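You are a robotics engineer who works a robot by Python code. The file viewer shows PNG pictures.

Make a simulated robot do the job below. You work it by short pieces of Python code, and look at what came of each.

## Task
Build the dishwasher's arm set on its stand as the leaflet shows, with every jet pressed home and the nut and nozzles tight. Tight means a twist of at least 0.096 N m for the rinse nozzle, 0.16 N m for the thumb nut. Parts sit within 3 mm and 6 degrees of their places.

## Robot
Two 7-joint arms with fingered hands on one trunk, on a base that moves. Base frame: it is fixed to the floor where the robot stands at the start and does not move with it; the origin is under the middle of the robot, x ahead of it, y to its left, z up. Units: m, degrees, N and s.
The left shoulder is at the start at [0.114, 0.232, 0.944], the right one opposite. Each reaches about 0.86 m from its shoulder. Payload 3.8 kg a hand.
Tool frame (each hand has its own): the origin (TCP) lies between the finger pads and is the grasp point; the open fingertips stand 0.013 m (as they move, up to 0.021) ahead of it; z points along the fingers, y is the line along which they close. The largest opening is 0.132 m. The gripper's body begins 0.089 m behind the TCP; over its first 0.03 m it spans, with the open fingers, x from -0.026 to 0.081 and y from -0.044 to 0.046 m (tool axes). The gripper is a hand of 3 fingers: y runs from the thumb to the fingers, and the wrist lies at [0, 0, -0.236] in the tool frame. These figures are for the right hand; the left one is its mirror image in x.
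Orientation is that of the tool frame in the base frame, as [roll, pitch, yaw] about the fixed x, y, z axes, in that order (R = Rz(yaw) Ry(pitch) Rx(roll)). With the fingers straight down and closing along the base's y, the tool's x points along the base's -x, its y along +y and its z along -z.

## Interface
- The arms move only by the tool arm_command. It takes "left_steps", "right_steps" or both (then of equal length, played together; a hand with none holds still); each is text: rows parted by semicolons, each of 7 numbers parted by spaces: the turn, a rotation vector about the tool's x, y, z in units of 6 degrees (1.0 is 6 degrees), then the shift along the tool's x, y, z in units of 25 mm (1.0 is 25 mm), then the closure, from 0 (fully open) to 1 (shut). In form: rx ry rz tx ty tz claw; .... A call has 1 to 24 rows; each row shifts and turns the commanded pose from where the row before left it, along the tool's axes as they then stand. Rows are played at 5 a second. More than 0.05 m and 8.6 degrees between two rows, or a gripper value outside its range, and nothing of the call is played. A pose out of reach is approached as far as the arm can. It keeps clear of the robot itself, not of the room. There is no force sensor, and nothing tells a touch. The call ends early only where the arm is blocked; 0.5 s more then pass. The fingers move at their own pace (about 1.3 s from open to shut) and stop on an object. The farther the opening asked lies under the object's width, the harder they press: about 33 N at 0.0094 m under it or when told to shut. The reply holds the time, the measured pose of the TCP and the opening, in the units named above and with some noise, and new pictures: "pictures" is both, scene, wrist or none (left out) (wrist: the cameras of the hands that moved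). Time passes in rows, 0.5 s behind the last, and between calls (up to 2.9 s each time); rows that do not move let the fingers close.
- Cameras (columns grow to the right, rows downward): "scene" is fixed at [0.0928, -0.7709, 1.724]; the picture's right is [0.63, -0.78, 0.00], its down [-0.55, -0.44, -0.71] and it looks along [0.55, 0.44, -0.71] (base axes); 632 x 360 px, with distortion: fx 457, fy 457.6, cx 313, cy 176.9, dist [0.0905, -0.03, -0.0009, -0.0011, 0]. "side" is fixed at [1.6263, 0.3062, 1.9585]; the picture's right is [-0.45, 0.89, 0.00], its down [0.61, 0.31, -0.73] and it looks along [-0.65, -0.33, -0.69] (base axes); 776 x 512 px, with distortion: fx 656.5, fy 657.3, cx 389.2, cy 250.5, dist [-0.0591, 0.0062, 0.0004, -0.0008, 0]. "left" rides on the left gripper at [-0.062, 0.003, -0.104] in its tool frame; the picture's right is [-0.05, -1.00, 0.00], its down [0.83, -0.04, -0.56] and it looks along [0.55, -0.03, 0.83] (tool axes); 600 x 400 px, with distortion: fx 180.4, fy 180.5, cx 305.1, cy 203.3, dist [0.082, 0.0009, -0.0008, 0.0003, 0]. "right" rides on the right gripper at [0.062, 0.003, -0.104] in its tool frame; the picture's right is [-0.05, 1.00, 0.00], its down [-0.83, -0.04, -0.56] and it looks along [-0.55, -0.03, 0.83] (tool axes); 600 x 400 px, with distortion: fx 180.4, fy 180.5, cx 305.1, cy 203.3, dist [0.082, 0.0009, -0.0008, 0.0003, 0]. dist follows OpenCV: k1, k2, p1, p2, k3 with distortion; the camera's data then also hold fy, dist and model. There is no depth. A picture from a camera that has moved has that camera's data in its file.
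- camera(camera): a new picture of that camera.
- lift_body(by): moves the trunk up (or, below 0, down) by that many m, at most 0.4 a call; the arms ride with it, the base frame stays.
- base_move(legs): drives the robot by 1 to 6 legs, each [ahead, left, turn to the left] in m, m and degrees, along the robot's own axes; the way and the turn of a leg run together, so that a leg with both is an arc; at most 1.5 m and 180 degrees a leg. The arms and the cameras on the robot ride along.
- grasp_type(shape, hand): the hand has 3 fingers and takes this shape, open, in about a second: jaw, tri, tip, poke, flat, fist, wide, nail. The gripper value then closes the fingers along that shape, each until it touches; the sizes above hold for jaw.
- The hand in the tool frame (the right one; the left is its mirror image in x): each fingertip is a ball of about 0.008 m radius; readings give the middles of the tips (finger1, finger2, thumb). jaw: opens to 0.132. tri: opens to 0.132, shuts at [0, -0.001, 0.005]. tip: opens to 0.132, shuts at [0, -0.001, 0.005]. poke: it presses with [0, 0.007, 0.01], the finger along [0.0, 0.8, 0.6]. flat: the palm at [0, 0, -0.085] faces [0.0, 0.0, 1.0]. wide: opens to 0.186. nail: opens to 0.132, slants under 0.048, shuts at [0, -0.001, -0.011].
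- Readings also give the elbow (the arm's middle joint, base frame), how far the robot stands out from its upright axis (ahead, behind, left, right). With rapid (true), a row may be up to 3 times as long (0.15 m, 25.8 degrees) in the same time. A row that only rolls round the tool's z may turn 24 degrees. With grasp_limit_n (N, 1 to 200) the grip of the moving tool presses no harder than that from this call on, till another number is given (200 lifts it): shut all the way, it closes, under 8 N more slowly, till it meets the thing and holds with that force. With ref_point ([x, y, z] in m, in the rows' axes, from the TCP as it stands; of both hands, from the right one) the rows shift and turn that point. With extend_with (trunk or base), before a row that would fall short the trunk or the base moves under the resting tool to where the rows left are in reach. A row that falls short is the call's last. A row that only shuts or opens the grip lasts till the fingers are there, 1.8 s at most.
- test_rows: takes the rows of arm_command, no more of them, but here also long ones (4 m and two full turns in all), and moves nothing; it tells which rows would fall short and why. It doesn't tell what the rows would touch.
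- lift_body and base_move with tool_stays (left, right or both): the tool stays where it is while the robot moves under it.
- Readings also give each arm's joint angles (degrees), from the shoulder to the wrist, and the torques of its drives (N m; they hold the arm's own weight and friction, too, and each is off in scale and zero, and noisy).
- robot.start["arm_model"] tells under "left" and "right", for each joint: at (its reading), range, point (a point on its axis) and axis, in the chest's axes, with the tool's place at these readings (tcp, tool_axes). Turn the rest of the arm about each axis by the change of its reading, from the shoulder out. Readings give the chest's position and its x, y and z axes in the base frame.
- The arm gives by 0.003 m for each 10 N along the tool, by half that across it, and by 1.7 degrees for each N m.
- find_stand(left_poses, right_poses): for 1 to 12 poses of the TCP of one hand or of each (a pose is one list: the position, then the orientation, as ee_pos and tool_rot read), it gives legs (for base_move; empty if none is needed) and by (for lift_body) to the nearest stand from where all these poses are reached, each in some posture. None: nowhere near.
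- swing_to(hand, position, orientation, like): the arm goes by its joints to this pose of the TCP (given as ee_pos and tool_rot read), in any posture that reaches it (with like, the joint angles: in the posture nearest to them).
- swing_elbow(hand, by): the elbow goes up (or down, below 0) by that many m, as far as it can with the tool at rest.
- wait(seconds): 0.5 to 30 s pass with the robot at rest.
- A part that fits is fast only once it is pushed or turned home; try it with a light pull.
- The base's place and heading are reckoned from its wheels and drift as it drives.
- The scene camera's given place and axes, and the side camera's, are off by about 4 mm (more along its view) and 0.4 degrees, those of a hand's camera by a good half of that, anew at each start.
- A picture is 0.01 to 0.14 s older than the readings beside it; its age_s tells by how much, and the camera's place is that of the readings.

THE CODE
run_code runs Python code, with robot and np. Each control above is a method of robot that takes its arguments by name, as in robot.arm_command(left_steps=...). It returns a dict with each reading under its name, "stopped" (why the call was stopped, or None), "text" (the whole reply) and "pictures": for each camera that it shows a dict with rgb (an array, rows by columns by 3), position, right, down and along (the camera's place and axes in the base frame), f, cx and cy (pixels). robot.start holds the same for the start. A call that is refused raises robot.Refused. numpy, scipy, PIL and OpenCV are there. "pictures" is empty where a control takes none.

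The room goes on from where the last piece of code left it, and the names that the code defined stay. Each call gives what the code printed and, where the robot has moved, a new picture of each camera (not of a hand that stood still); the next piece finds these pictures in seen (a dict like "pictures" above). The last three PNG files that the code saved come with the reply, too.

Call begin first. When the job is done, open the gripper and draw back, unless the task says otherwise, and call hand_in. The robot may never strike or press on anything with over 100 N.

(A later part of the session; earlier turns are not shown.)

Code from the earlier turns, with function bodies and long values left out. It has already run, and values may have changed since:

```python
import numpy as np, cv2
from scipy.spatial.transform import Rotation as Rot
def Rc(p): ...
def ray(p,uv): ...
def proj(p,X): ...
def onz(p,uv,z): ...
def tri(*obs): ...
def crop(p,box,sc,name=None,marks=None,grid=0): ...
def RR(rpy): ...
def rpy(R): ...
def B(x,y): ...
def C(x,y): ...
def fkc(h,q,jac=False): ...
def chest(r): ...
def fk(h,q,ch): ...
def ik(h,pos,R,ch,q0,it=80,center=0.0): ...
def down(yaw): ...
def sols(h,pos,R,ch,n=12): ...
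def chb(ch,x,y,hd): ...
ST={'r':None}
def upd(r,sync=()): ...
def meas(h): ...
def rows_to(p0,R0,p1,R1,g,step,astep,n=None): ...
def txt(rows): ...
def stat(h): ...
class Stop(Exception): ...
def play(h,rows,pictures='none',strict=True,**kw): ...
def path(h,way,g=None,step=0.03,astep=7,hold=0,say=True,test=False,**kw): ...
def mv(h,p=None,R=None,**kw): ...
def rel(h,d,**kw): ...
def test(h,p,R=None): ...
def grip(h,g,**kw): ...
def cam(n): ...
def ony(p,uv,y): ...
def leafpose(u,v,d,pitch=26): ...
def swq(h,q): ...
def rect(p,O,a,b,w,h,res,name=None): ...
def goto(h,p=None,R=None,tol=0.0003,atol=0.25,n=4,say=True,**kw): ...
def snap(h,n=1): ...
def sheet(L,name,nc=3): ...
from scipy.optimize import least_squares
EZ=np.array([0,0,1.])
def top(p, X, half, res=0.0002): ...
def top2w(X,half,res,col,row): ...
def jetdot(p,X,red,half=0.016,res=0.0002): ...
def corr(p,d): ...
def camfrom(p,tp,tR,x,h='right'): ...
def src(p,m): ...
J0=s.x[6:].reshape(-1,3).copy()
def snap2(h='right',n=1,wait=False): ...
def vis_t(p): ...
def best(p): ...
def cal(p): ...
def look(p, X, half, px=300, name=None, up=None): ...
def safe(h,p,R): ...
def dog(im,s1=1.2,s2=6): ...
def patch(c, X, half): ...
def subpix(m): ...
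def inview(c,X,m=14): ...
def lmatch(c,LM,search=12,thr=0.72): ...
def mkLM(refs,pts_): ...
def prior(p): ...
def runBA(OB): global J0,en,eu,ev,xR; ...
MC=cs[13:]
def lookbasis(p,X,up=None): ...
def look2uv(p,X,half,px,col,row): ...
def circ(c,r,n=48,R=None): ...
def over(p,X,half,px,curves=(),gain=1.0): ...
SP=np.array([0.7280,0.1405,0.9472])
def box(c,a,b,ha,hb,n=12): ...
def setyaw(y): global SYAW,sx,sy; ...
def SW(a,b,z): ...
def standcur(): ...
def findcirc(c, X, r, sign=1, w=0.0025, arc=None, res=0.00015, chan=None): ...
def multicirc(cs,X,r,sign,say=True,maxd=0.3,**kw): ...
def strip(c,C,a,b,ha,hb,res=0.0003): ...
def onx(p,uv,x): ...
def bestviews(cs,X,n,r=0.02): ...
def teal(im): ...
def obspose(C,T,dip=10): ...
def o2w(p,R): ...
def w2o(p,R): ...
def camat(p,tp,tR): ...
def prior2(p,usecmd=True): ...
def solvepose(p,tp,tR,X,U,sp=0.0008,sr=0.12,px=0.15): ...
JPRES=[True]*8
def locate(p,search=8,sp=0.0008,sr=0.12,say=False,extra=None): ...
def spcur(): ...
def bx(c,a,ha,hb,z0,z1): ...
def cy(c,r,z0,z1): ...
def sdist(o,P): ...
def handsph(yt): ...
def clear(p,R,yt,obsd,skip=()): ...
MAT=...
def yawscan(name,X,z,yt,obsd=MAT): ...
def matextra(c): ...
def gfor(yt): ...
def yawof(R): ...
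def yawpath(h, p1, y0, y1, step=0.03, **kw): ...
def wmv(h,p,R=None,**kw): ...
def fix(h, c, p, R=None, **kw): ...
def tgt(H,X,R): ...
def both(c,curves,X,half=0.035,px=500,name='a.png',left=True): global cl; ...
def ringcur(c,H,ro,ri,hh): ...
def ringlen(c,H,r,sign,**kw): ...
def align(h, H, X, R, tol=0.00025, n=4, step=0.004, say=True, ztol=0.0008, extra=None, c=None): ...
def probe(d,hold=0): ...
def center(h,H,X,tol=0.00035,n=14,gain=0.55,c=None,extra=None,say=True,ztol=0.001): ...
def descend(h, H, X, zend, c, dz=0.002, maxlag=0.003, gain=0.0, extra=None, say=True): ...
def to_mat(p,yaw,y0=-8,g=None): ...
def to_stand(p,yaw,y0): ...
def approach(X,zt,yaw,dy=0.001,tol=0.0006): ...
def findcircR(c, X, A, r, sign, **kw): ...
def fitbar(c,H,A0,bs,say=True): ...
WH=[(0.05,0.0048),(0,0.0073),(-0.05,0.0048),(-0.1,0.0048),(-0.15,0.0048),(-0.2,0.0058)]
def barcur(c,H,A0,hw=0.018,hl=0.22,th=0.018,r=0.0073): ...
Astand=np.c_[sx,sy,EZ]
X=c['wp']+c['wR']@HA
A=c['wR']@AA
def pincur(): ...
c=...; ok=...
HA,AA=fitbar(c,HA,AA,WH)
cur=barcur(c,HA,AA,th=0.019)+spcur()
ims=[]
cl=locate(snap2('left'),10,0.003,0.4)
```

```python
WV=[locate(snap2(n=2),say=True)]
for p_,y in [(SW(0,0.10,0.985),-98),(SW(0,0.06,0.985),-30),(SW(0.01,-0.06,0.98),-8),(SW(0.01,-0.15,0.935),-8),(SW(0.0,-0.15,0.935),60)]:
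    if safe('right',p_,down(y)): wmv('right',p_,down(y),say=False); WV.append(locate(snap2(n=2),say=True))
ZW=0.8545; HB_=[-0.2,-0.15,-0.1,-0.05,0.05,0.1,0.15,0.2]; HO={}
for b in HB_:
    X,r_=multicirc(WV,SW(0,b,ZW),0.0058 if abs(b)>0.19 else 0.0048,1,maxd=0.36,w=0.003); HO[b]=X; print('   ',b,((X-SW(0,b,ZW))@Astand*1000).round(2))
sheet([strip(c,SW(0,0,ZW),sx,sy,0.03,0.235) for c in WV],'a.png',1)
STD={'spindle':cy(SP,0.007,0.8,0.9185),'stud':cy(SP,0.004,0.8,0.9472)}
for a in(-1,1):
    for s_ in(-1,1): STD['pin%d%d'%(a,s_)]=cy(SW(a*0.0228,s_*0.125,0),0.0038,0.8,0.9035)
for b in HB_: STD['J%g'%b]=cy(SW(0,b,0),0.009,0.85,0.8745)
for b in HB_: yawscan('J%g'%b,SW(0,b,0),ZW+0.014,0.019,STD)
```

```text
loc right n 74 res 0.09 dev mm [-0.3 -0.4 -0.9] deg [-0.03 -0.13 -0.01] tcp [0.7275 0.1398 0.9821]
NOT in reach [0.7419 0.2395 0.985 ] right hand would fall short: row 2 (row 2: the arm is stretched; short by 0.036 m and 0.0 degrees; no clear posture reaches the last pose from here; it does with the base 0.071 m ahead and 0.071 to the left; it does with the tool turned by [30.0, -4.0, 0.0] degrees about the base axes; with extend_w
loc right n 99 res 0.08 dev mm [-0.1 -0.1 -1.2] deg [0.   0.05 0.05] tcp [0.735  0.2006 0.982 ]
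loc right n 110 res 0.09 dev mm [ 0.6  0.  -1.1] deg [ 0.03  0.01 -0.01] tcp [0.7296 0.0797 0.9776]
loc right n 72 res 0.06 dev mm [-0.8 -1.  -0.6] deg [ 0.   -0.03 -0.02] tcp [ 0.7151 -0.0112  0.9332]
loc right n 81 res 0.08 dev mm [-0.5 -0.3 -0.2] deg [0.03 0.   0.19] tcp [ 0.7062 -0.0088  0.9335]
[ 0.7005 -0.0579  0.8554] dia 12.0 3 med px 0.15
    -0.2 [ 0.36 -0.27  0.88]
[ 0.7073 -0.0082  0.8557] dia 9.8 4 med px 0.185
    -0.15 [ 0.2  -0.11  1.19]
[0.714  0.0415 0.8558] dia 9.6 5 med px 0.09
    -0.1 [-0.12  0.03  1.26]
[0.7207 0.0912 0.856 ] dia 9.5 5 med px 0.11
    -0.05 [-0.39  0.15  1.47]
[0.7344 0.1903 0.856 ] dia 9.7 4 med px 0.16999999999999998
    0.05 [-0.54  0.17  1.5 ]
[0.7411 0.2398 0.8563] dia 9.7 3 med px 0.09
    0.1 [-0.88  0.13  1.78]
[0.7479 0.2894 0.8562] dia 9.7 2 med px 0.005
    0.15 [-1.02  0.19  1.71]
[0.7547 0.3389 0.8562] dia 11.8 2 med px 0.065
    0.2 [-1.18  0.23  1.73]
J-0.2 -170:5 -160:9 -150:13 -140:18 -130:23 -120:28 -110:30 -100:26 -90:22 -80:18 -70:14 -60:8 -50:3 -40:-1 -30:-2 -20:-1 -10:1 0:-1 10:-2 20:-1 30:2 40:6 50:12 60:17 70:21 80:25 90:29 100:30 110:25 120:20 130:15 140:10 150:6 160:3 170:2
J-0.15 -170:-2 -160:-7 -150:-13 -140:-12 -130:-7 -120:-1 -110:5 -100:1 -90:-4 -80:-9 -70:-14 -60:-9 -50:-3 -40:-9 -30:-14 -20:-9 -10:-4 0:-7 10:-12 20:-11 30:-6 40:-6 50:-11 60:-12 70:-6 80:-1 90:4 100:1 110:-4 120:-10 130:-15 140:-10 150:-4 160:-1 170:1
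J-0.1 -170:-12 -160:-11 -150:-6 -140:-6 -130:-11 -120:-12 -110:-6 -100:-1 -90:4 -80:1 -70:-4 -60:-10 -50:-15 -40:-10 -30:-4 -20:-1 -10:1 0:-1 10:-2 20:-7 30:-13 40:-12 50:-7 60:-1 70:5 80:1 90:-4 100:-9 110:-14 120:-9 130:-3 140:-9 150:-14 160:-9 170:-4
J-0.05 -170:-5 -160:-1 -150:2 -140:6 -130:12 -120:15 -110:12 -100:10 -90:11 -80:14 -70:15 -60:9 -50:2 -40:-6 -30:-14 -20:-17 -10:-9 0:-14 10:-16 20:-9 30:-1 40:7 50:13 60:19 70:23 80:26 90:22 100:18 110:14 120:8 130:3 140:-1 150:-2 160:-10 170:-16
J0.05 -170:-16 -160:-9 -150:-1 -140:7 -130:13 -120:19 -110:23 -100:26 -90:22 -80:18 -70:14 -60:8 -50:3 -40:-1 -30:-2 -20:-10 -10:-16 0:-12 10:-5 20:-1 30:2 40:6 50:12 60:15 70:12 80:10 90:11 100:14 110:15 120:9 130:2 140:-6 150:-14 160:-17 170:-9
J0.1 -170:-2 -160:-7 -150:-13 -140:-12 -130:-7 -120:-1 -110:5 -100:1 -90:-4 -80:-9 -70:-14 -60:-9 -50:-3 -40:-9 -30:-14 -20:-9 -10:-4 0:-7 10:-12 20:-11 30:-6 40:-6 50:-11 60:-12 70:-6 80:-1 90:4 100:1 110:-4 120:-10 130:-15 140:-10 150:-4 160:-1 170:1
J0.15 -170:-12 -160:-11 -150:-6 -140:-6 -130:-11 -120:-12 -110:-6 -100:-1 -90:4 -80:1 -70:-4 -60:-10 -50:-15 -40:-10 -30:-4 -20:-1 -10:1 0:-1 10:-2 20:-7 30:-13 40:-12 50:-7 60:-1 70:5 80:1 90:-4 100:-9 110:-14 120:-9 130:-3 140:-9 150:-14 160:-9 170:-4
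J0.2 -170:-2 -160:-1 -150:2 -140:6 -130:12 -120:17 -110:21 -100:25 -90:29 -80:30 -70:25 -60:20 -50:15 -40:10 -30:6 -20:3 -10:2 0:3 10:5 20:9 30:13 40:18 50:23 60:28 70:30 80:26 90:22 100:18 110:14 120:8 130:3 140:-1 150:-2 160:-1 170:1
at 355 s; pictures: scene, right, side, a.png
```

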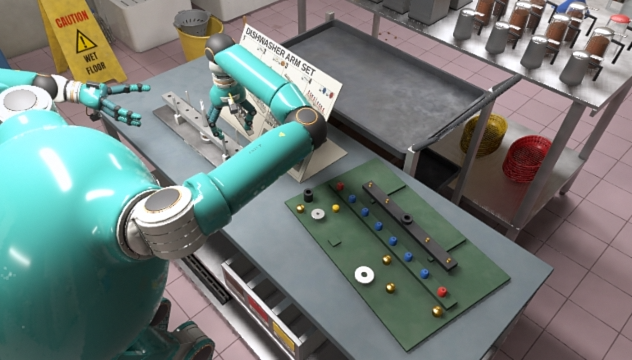

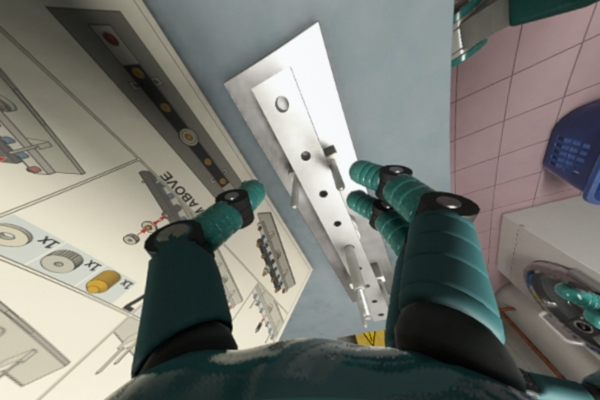

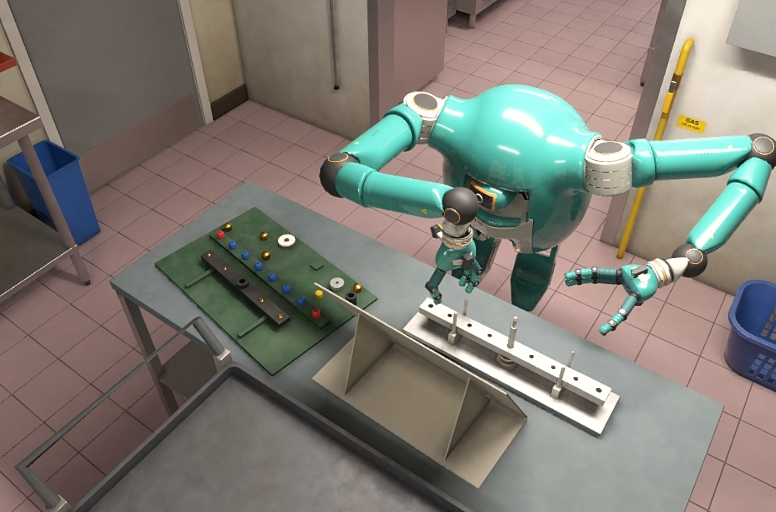

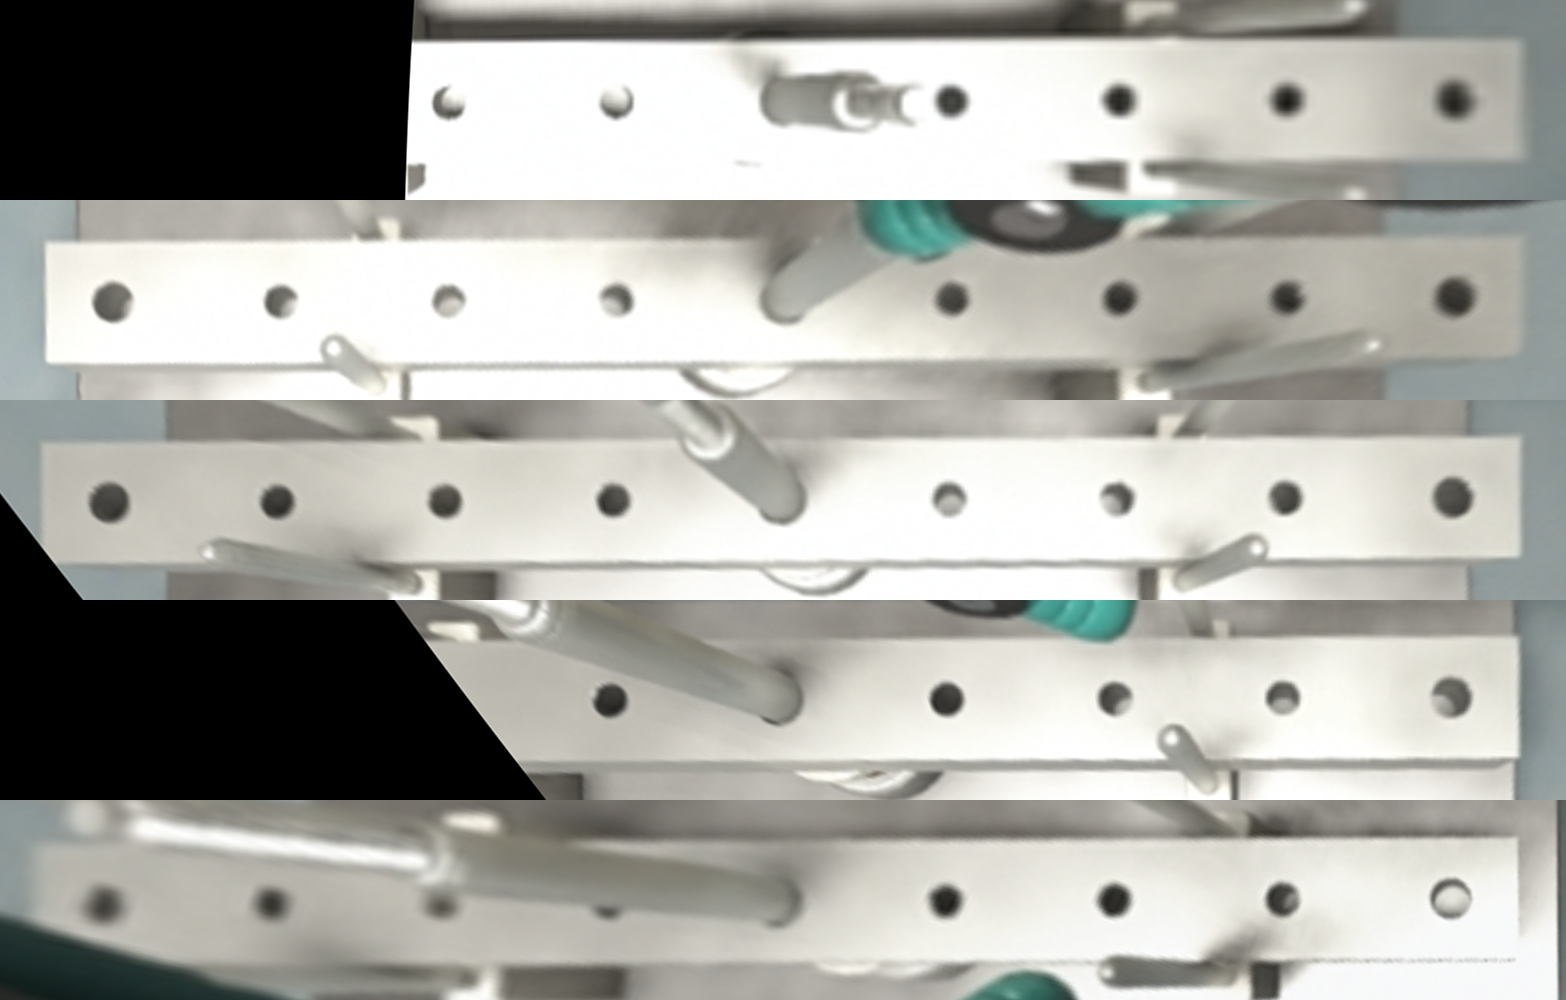

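```python
ZW=0.8558
yawscan('j7',J0[7],0.8215,0.023); yawscan('j4',J0[4],0.8215,0.023)
def jetobs(c,X,red):
    o=jetdot(c,X,red)
    return None if o is None else o[0]
def pickjet(k,yaw,force=20):
    X=J0[k]; red=k in(0,7)
    c=approach(X,0.8218,yaw,dy=0.002,tol=0.0007); ims=[over(c,X-[0,0,0.008],0.03,300,[circ(X,0.0023,10)])]
    JPRES[k]=False
    grip('right',1.0,grasp_limit_n=force,hold=2,say=False)
    c=locate(snap2(),say=True,extra=matextra); print(c['tips'],ST['r']['right_opening']); P=onz(c,jetobs(c,X,red),X[2]); H=c['wR'].T@(P-c['wp']); print('moved by',((P-X)*1000).round(1),'H',H)
    ims+=[over(c,X-[0,0,0.008],0.03,300,[circ(X,0.0023,10)])]
    tq0=np.array(c['tq'])
    rel('right',[0,0,0.008],step=0.002,say=False); c=locate(snap2(),extra=matextra); print('dtq',(np.array(c['tq'])-tq0).round(2))
    P=c['wp']+c['wR']@H; ims+=[over(c,P-[0,0,0.008],0.03,300,[circ(P,0.0023,10)])]
    rel('right',[0,0,0.03],step=0.005,say=False); c=locate(snap2(),extra=matextra)
    P=c['wp']+c['wR']@H; ims+=[over(c,P-[0,0,0.008],0.03,300,[circ(P,0.0023,10)])]
    uv=jetobs(c,P,red); H2=None if uv is None else c['wR'].T@(onz(c,uv,P[2])-c['wp']); print('H after lift',H2,ST['r']['right_opening'])
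    sheet(ims,'a.png',4); MAT.pop('j%d'%k)
    return H2
wmv('right',SW(-0.02,-0.2,0.96),down(20),g=gfor(0.023),say=False)
yawpath('right',[0.68,-0.4,0.93],20,-18,say=False); yawpath('right',[J0[7][0],J0[7][1],0.875],-18,-108,say=False)
HJ=pickjet(7,-108)
```

```text
j7 -170:0 -160:0 -150:0 -140:0 -130:0 -120:1 -110:2 -100:1 -90:1 -80:0 -70:0 -60:0 -50:0 -40:-1 -30:-1 -20:0 -10:0 0:-1 10:0 20:0 30:0 40:0 50:0 60:1 70:-1 80:-2 90:-1 100:0 110:0 120:-1 130:-2 140:-1 150:0 160:0 170:0
j4 -170:0 -160:0 -150:0 -140:0 -130:0 -120:1 -110:2 -100:1 -90:1 -80:0 -70:0 -60:0 -50:0 -40:-1 -30:-1 -20:0 -10:0 0:-1 10:0 20:0 30:0 40:0 50:0 60:1 70:2 80:1 90:1 100:0 110:0 120:0 130:0 140:-1 150:-1 160:0 170:0
center [1.29, 0.24, 0.25] err [-0.04  0.25  0.47] n 2 res 0.09
loc right n 0 res 0.00 dev mm [0. 0. 0.] deg [0. 0. 0.] tcp [ 0.6917 -0.6634  0.8221]
[[ 0.0113  0.0185  0.0047]
 [-0.0121  0.0176  0.0051]
 [-0.0001 -0.0141  0.0029]] 0.0193
moved by [ 3.4 -1.9  0. ] H [ 0.      0.0044 -0.0056]
dtq [ 2.54  0.6   1.91 -1.11 -0.11  0.48 -0.03]
H after lift [ 0.0001  0.0073 -0.0056] 0.0162
at 371 s; pictures: scene, right, side, a.png
```

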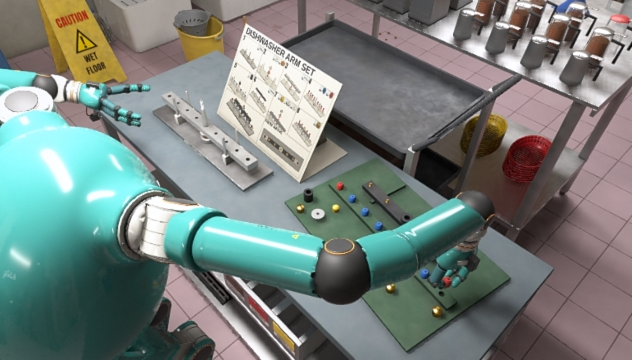

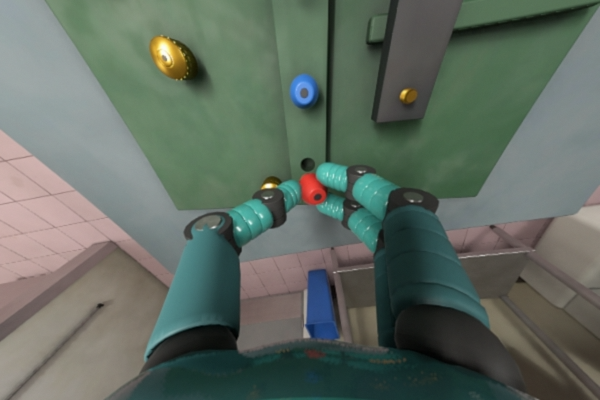

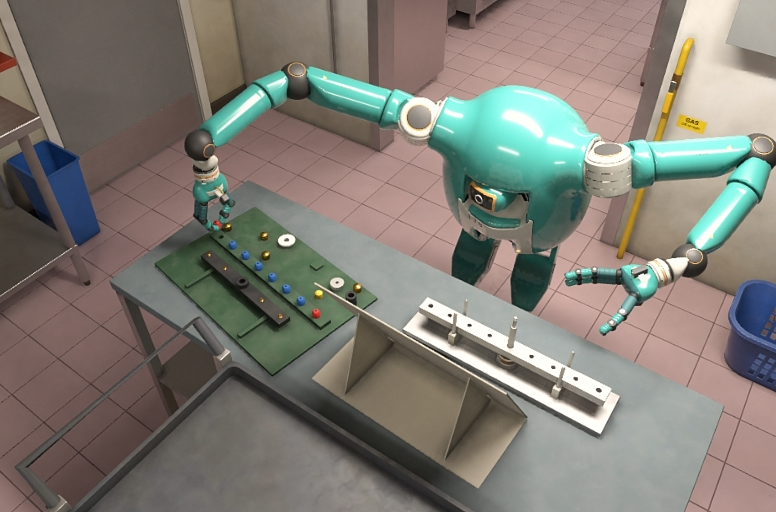

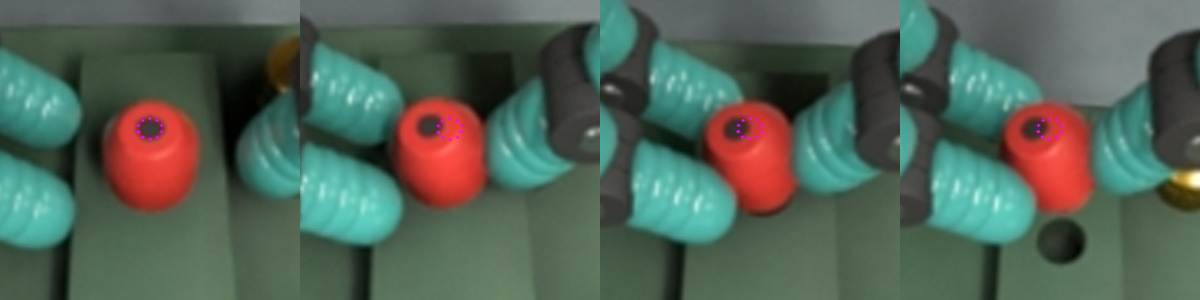

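```python
print(ST['r']['right_fingertips'])
PI=np.array([0.655,0.175,0.925])
wmv('right',[0.69,-0.66,0.9],say=False); yawpath('right',[0.67,-0.36,0.95],-108,-54,say=False); wmv('right',[0.62,-0.1,0.96],down(-54),say=False); wmv('right',[0.64,0.1,0.95],down(-54),say=False); wmv('right',PI,down(-54))
c=locate(snap2(n=2),say=True); cl=locate(snap2('left',2),10,0.003,0.4,True); print(c['tips'])
tips=[circ(c['wp']+c['wR']@t,0.001,6) for t in c['tips']]
sheet([over(x,c['wp']-[0,0,0.008],0.035,600,tips) for x in(c,cl)],'a.png')
```

```text
[[0.0109, 0.0138, 0.0039], [-0.0126, 0.0136, 0.0038], [0.0001, -0.0108, 0.0019]]
right t=380.4 p=[0.6544 0.1751 0.9234] rpy=[-179.6   -0.4  126.1] open=0.0136 q=[128.4, 7.5, -69.0, 70.3, 95.8, -96.1, 55.0] err_mm=[-0.6  0.1 -1.6] errdeg=[0.1 0.6 0.1]
loc right n 52 res 0.08 dev mm [-0.7  0.5 -0. ] deg [-0.02  0.04  0.04] tcp [0.6542 0.1756 0.9239]
loc left n 119 res 0.13 dev mm [-2.3  2.4  0.1] deg [-0.15 -0.44  0.15] tcp [0.6148 0.2631 0.9424]
[[ 0.0124  0.0143  0.0044]
 [-0.0114  0.0146  0.0056]
 [-0.0006 -0.0088  0.0015]]
at 380 s; pictures: scene, right, side, a.png
```

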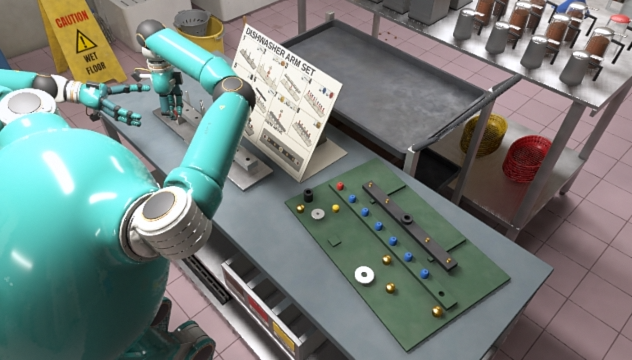

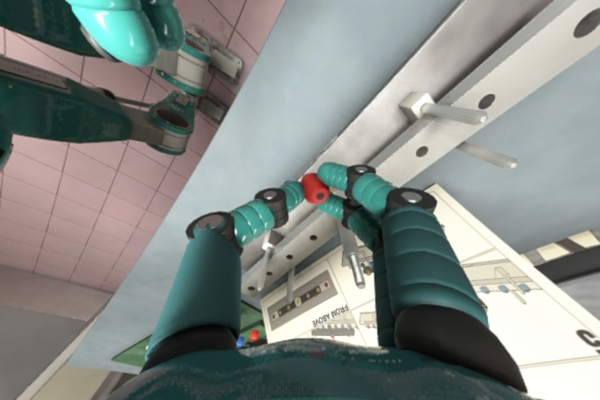

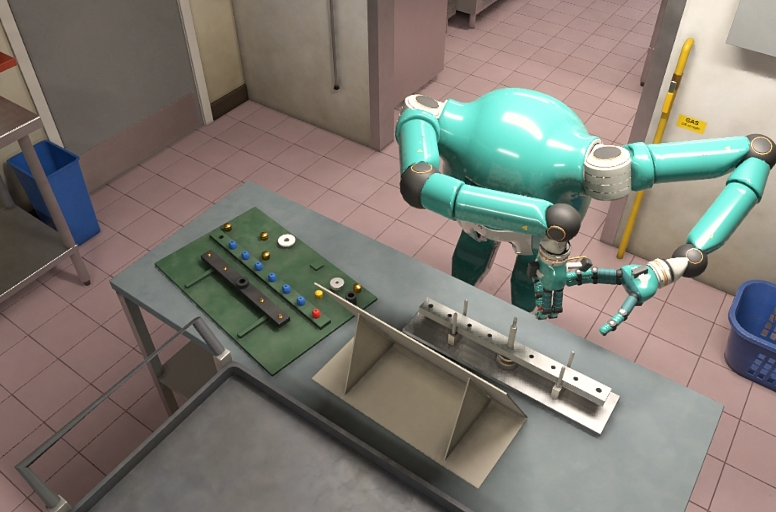

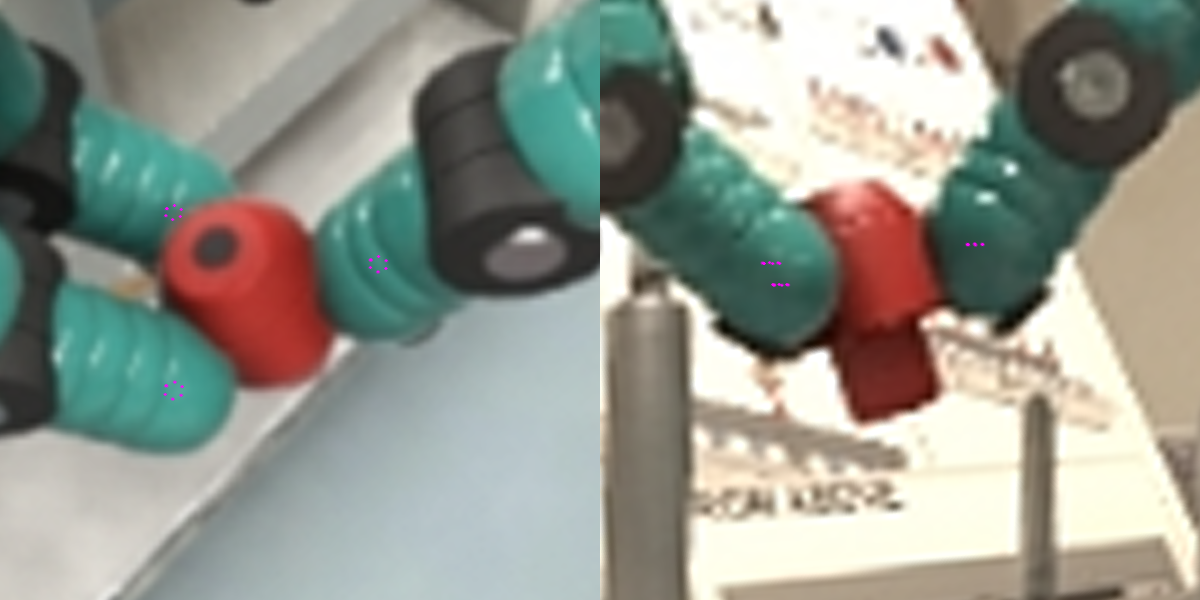

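```python
def surf(piece,dz=0.0007,na=72):
    zs=[];
    for (z0,r0),(z1,r1) in zip(piece[:-1],piece[1:]):
        n=max(1,int(abs(z1-z0)/dz)); zs+=[(z0+(z1-z0)*t,r0+(r1-r0)*t) for t in np.arange(n)/n]
    zs.append(piece[-1]); t=np.linspace(0,2*np.pi,na,endpoint=False)
    return np.vstack([np.c_[r*np.cos(t),r*np.sin(t),z+0*t] for z,r in zs])
def jetmodel(red):
    rs=0.0057 if red else 0.0046
    return [surf([(0,0.0055),(-0.007,0.009),(-0.020,0.009)]),surf([(-0.020,rs),(-0.028,rs),(-0.030,rs-0.0012)])]
def isred(v): return v[0]>1.35*v[1]+8 and v[0]>1.3*v[2]+8
def isblue(v): return v[2]>1.35*v[0]+10 and v[2]>1.12*v[1]
def isfinger(v): return (v[1]>1.2*v[0]+3 and v[2]>1.15*v[0]+3 and v[1]>v[2]-14) or max(v)<60
def samp(c,uv):
    uv=np.asarray(uv,np.float32); return cv2.remap(c['f32'],uv[...,0],uv[...,1],cv2.INTER_CUBIC)
def sil_edges(c,X,A,model,inside,w=2.5,bad=isfinger):
    if 'f32' not in c: c['f32']=c['rgb'].astype(np.float32)
    PJ=[proj(c,X+m@A.T) for m in model]; HU=[cv2.convexHull(p.astype(np.float32))[:,0] for p in PJ]; out=[]
    for i,(m,pj,hu) in enumerate(zip(model,PJ,HU)):
        cen=hu.mean(0); seg=np.roll(hu,-1,0)-hu; L=np.linalg.norm(seg,axis=1); cum=np.r_[0,np.cumsum(L)]
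        for s_ in np.arange(0,cum[-1],0.9):
            k=min(np.searchsorted(cum,s_,'right')-1,len(L)-1); q=hu[k]+seg[k]*(s_-cum[k])/L[k]; n=np.array([seg[k][1],-seg[k][0]])/L[k]
            if n@(q-cen)<0: n=-n
            if any(cv2.pointPolygonTest(h.reshape(-1,1,2),(float(q[0]+n[0]*1.5),float(q[1]+n[1]*1.5)),True)>-1.0 for j,h in enumerate(HU) if j!=i): continue
            t=np.arange(-w-1,w+1.01,0.2); v=samp(c,(q+t[:,None]*n)[None])[0]
            g=np.linalg.norm(v[4:]-v[:-4],axis=1); g[:3]=0; g[-3:]=0; ok=False
            for j in np.argsort(-g)[:12]:
                j2=j+2; a=v[max(0,j2-7)]; b=v[min(len(t)-1,j2+7)]
                if g[j]>12 and g[j]>=g[j-1] and g[j]>=g[min(j+1,len(g)-1)] and inside(a) and not inside(b) and not bad(b): ok=True; break
            if not ok: continue
            f=(v-a)@(b-a)/((b-a)@(b-a)); lo=max(0,j2-7); hi=min(len(t)-1,j2+7); te=t[lo]+0.2*np.sum(1-np.clip((f[lo:hi]+f[lo+1:hi+1])/2,0,1))
            out.append((m[np.argmin(((pj-q)**2).sum(1))],q+te*n,n))
    return out
def fitpart(views,H,A,model,inside,pts_=(),ws=(4,3,2,2),say=True,sH=0.005,sA=0.5,bad=isfinger):
    # views: (camera, tool position, tool R); H,A: part frame in the tool frame
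    H=np.array(H,float); A=A.copy(); H0=H.copy(); A0=A.copy()
    for w in ws:
        E=[sil_edges(c,tp+tR@H,tR@A,model,inside,w,bad) for c,tp,tR in views]
        E=[(np.array([e[0] for e in L]).reshape(-1,3),np.array([e[1] for e in L]).reshape(-1,2),np.array([e[2] for e in L]).reshape(-1,2)) for L in E]
        def f(x):
            An=A@Rot.from_rotvec([x[3],x[4],0]).as_matrix(); r_=[]
            for i,((c,tp,tR),(M,U,N)) in enumerate(zip(views,E)):
                if len(M): r_.append((((proj(c,tp+(H+x[:3]+M@An.T)@tR.T)-U)*N).sum(1)+x[5+i]*1000)/0.25)
            for i,m,uv in pts_:
                c,tp,tR=views[i]; r_.append(np.repeat((proj(c,tp+tR@(H+x[:3]+An@m))-uv)/0.2,6))
            return np.concatenate(r_+[(H+x[:3]-H0)/sH,Rot.from_matrix(A0.T@An).as_rotvec()/sA,x[5:]/0.0003])
        s_=least_squares(f,np.zeros(5+len(views)),x_scale=1e-3,loss='cauchy' if w<3 else 'soft_l1'); x=s_.x; H=H+x[:3]; A=A@Rot.from_rotvec([x[3],x[4],0]).as_matrix()
    if say: print('fit H',(H*1000).round(2),'axis in tool',A[:,2].round(3),'lean %.1f'%np.degrees(np.arccos(abs(A[2,2]))),'n',[len(e[0]) for e in E],'med %.2f'%(np.median(np.abs(s_.fun))*0.25),'dil',(x[5:]*1000).round(2))
    return H,A
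def silcur(c,X,A,model):
    out=[]
    for m in model:
        P=X+m@A.T; pj=proj(c,P).astype(np.float32); idx=cv2.convexHull(pj,returnPoints=False)[:,0]; Q=P[idx]; Q=np.vstack([Q,Q[:1]]); cum=np.r_[0,np.cumsum(np.linalg.norm(np.diff(Q,axis=0),axis=1))]; t=np.arange(0,cum[-1],0.002)
        out.append((np.c_[[np.interp(t,cum,Q[:,k]) for k in range(3)]].T,(0,255,0)))
    return out
def showfit(views,H,A,model,zc=-0.015,half=0.025,px=400,name='a.png',extra=()):
    ims=[over(c,tp+tR@(H+A@[0,0,zc]),half,px,silcur(c,tp+tR@H,tR@A,model)+list(extra)) for c,tp,tR in views]
    if name: sheet(ims,name,4)
    return ims
V1=[(c,c['wp'],c['wR']),(cl,c['wp'],c['wR'])]
wmv('right',PI,down(10)); c=locate(snap2(n=2),say=True); cl=locate(snap2('left',2),10,0.003,0.4,True); print(c['tips'])
V2=[(c,c['wp'],c['wR']),(cl,c['wp'],c['wR'])]
AUP=np.diag([1.,-1,-1])
MR=jetmodel(True)
A0=Rot.from_rotvec([np.radians(18),0,0]).as_matrix()@AUP; print(A0[:,2])
HJ,AJ=fitpart(V1+V2,[0,0.0085,-0.005],A0,MR,isred)
showfit(V1+V2,HJ,AJ,MR);
```

```text
right t=382.8 p=[0.654  0.1735 0.9246] rpy=[ 179.9   -0.2 -170.1] open=0.0136 q=[129.0, 7.5, -67.6, 70.7, 95.2, -97.6, -8.2] err_mm=[-1.  -1.5 -0.4] errdeg=[ 0.1  0.2 -0.1]
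loc right n 70 res 0.08 dev mm [-0.7  0.8 -0.1] deg [-0.07 -0.05 -0.  ] tcp [0.6527 0.1749 0.9248]
loc left n 122 res 0.12 dev mm [-2.4  2.1  0.2] deg [-0.14 -0.45  0.2 ] tcp [0.6147 0.2628 0.9425]
[[ 0.0124  0.0143  0.0044]
 [-0.0114  0.0146  0.0056]
 [-0.0006 -0.0088  0.0015]]
[ 0.      0.309  -0.9511]
fit H [ 1.06  9.22 -7.34] axis in tool [ 0.012  0.293 -0.956] lean 17.0 n [72, 44, 74, 33] med 0.24 dil [-0.63 -0.1  -0.77  0.12]
at 383 s; pictures: scene, right, side, a.png
```

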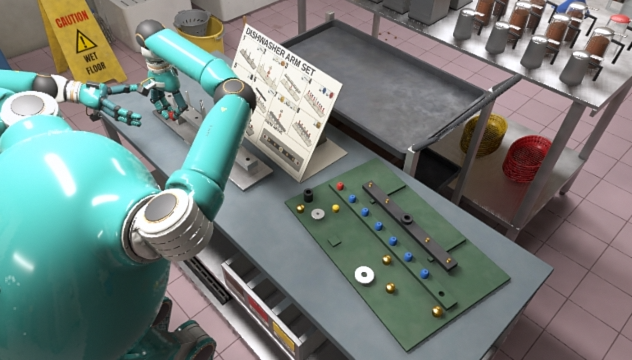

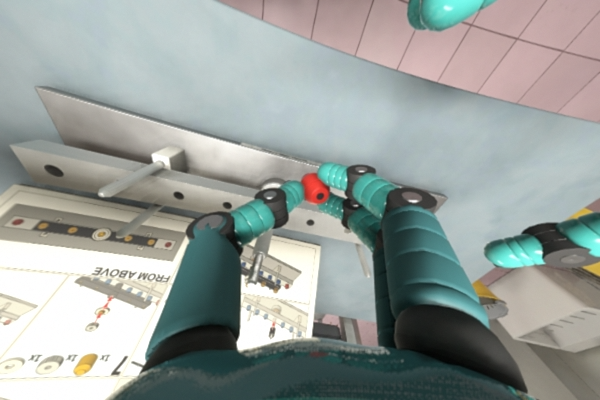

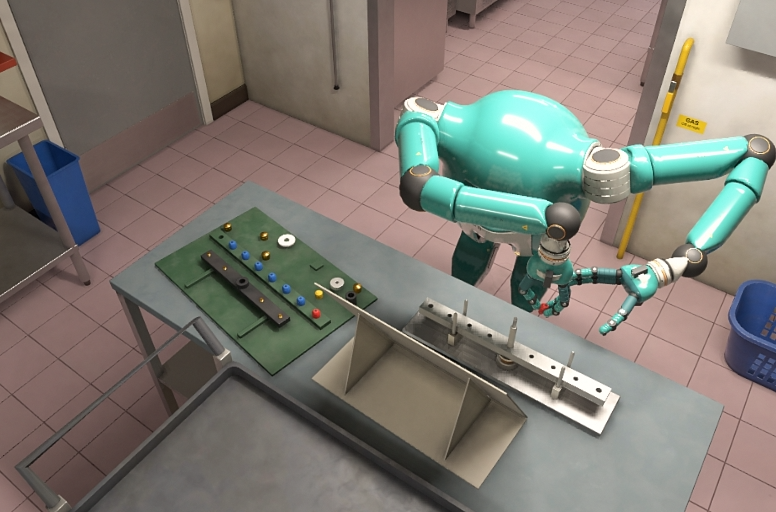

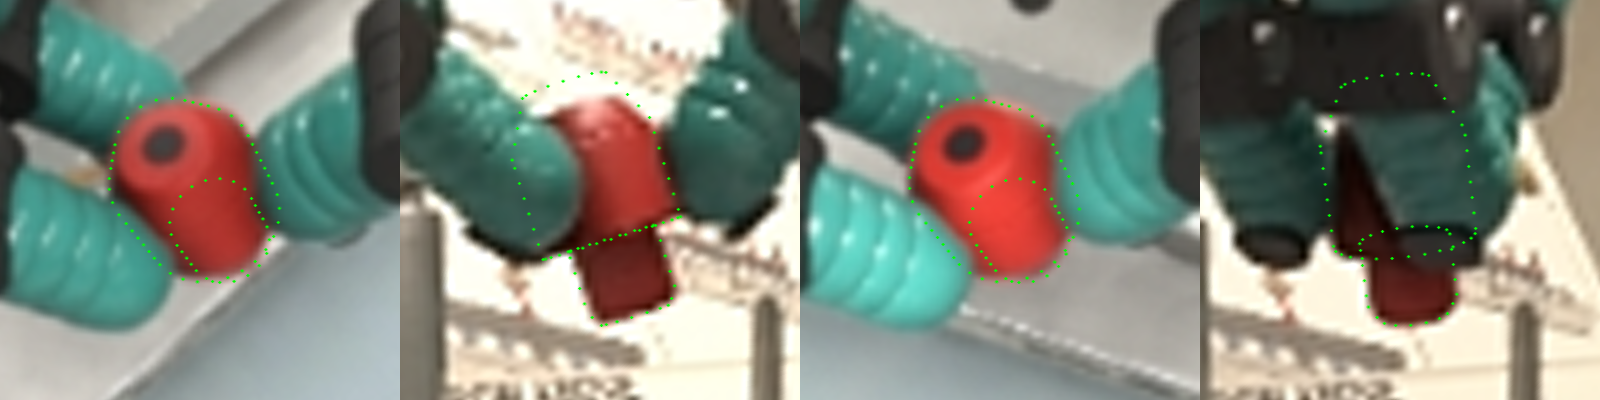

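```python
def jetmodel(red,hh=0.018,hc=0.006,rt=0.0055,rh=0.009,ls=0.010):
    rs=0.0057 if red else 0.0046
    return [surf([(0,rt),(-hc,rh),(-hh,rh)]),surf([(-hh,rs),(-hh-ls+0.002,rs),(-hh-ls,rs-0.0012)])]
def dotuv(c,X,A,red):
    q=dict(c); q['position']=A.T@(c['position']-X); q['right'],q['down'],q['along']=Rc(c)@A
    o=jetdot(q,np.zeros(3),red); return None if o is None else o[0]
MR=jetmodel(True); VV=V1+V2
H_=HJ-0.002*AJ[:,2]
pt=[(i,np.zeros(3),dotuv(VV[i][0],VV[i][1]+VV[i][2]@H_,VV[i][2]@AJ,True)) for i in(0,2)]
HJ,AJ=fitpart(VV,H_,AJ,MR,isred,pt)
ims=showfit(VV,HJ,AJ,MR,name=None)
MB=jetmodel(False)
for c_,k in[(MC[16],3),(MC[16],4),(MC[15],1),(MC[9],3)]: ims.append(over(c_,J0[k]-[0,0,0.01],0.025,400,silcur(c_,J0[k],np.eye(3),MB[:1])))
sheet(ims,'a.png',4)
```

```text
fit H [ 0.74  8.97 -5.66] axis in tool [ 0.019  0.291 -0.956] lean 17.0 n [68, 49, 75, 31] med 0.18 dil [0.04 0.19 0.03 0.36]
at 383 s; pictures: a.png
```

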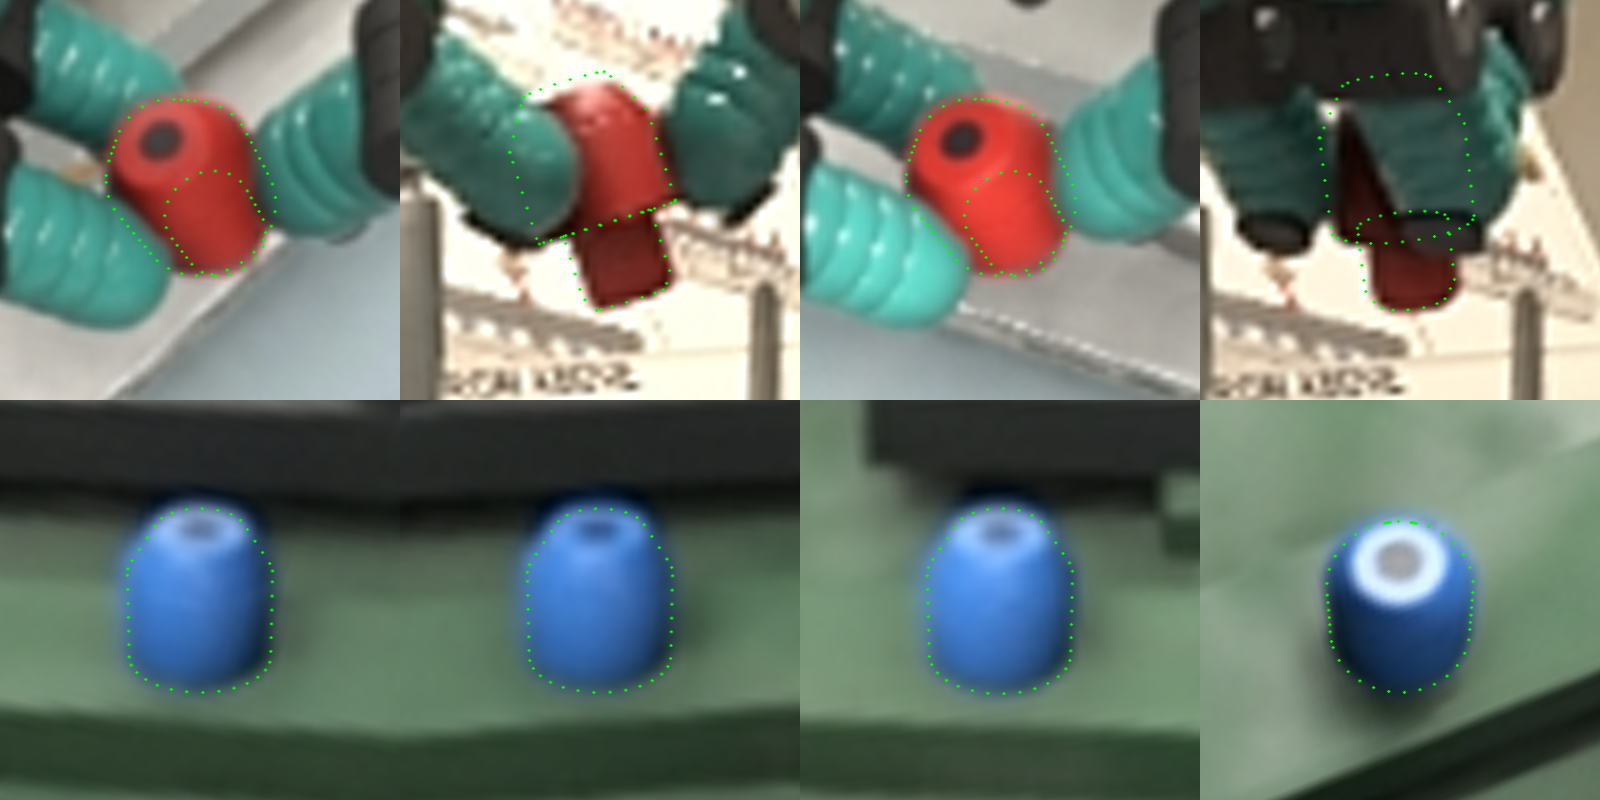

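```python
def upright(A,yaw):
    R0=down(yaw); a=R0@A[:,2]; v=np.cross(a,EZ); n=np.linalg.norm(v)
    return R0 if n<1e-9 else Rot.from_rotvec(v/n*np.arctan2(n,a@EZ)).as_matrix()@R0
def hole(c,b,say=True):
    X=HO[b].copy(); X[2]=ZH(b); o=findcirc(c,X,0.006 if abs(b)>0.19 else 0.0048,1,w=0.002)
    if say: print('hole',b,None if o is None else (((o[0]-HO[b])@Astand*1000).round(2),'dia %.1f'%(o[1]*2000),'med %.2f'%(o[2]*1000),'ok %.2f'%o[3]))
    return o
def ZH(b): return 0.85585+0.002*b
def refit(c,H,A,red,sH=0.0005,sA=0.03):
    V=[(c,c['wp'],c['wR'])]; uv=dotuv(c,c['wp']+c['wR']@H,c['wR']@A,red)
    return fitpart(V,H,A,MR if red else MB,isred if red else isblue,[] if uv is None else [(0,np.zeros(3),uv)],ws=(2,2),sH=sH,sA=sA)
b=-0.2; R=upright(AJ,-8); HT=HJ-0.028*AJ[:,2]
print('tips over jet tip',[((R@(t-HT))*1000).round(1) for t in c['tips']])
wmv('right',[0.65,0.12,0.95],say=False); wmv('right',[0.66,-0.05,0.95],R,say=False)
p=tgt(HT,HO[b]+[0,0,0.035],R); print(clear(tgt(HT,HO[b]-[0,0,0.005],R),R,0.016,{k:v for k,v in STD.items() if k[0]!='J'}))
wmv('right',p,R); c=locate(snap2(n=2),say=True); o=hole(c,b); hole(c,-0.15)
H2,A2=refit(c,HJ,AJ,True)
showfit([(c,c['wp'],c['wR'])],HJ,AJ,MR,zc=-0.035,half=0.04,px=600,extra=[circ(HO[b],0.006,16)]);
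```

```text
tips over jet tip [array([-10.6,   9.6,  20.2]), array([13. ,  7. , 18.6]), array([ -0.9, -14.9,  16. ])]
(np.float64(0.03925563884035267), 'pin1-1')
right t=386.3 p=[ 0.7009 -0.0654  0.9111] rpy=[163.   -1.5 172.5] open=0.0136 q=[101.5, 56.3, -55.5, 115.6, 94.7, -85.3, -0.3] err_mm=[ 0.8 -0.6  0.8] errdeg=[0.1 0.4 0.3]
loc right n 72 res 0.08 dev mm [-0.8 -0.9 -1.1] deg [-0.01  0.01  0.03] tcp [ 0.6994 -0.0663  0.9094]
hole -0.2 (array([0.07, 0.15, 0.07]), 'dia 12.0', 'med 0.01', 'ok 1.00')
hole -0.15 (array([-0.01,  0.28, -0.14]), 'dia 9.8', 'med 0.07', 'ok 1.00')
fit H [ 0.6   9.01 -5.88] axis in tool [ 0.012  0.282 -0.959] lean 16.4 n [63] med 0.11 dil [0.08]
at 386 s; pictures: scene, right, side, a.png
```

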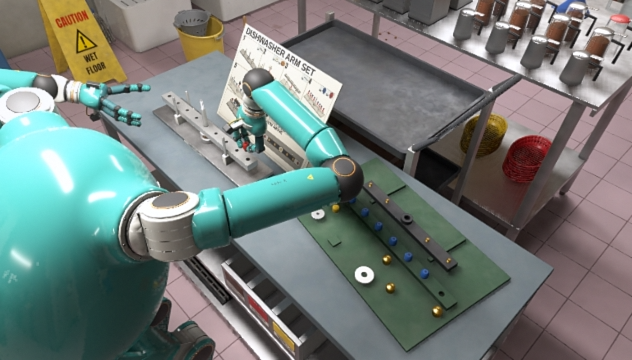

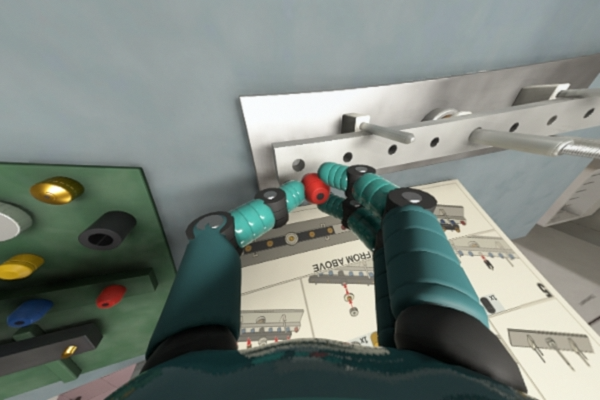

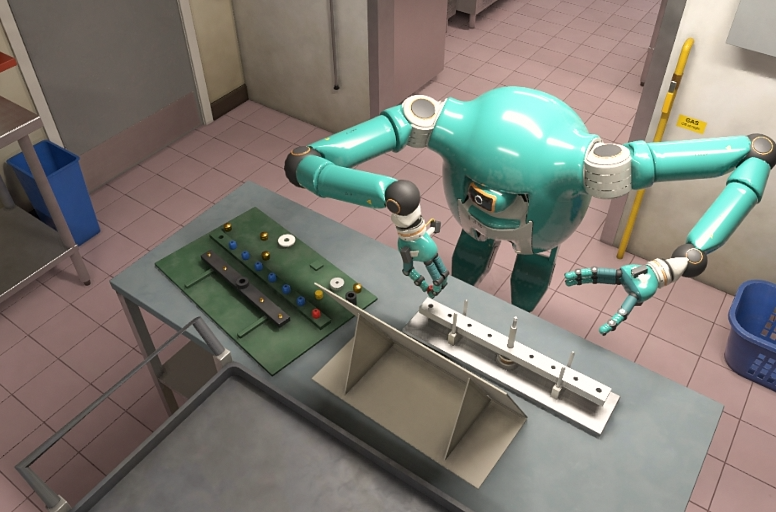

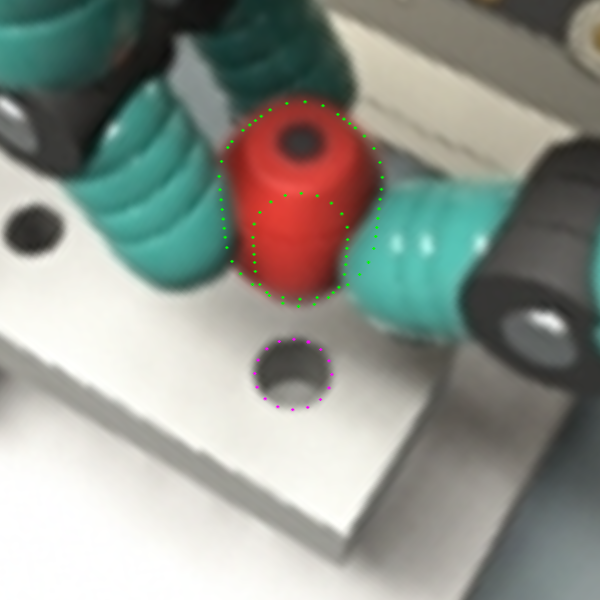

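```python
T=o[0].copy()
c=center('right',HT,T+[0,0,0.008],tol=0.0008,c=c)
c=center('right',HT,T+[0,0,0.002],tol=0.0003,c=c,ztol=0.0007)
c,ok=descend('right',HT,T,T[2]-0.006,c,dz=0.002)
H2,A2=refit(c,HJ,AJ,True,0.002,0.1)
cl=locate(snap2('left',2),10,0.003,0.4,True)
showfit([(c,c['wp'],c['wR']),(cl,c['wp'],c['wR'])],HJ,AJ,MR,zc=-0.02,half=0.03,px=500,extra=[circ(HO[b],0.006,16)]);
```

```text
center [1.87, 1.64, 0.68] err [-0.57  0.37 -0.41] n 65 res 0.08
center [0.68, 0.11] err [-0.06 -0.09  0.45] n 66 res 0.09
  z 0.8559 lag 0.9 lat [ 0.3  -0.13] tq [15.24, 3.38, 6.99, 0.53] open 0.0135
  z 0.8547 lag 1.7 lat [-0.04  0.52] tq [14.28, 3.71, 6.37, 0.64] open 0.0135
  z 0.8512 lag 0.2 lat [-0.3   0.21] tq [15.11, 3.85, 6.9, 0.56] open 0.0135
  z 0.8511 lag 1.6 lat [-0.35  0.19] tq [14.24, 3.8, 6.26, 0.59] open 0.0136
fit H [ 1.7  8.7 -7.7] axis in tool [ 0.032  0.267 -0.963] lean 15.6 n [64] med 0.23 dil [-0.49]
loc left n 164 res 0.13 dev mm [-2.3  2.2  0.1] deg [-0.15 -0.45  0.17] tcp [0.6147 0.2628 0.9424]
at 391 s; pictures: scene, right, side, a.png
```

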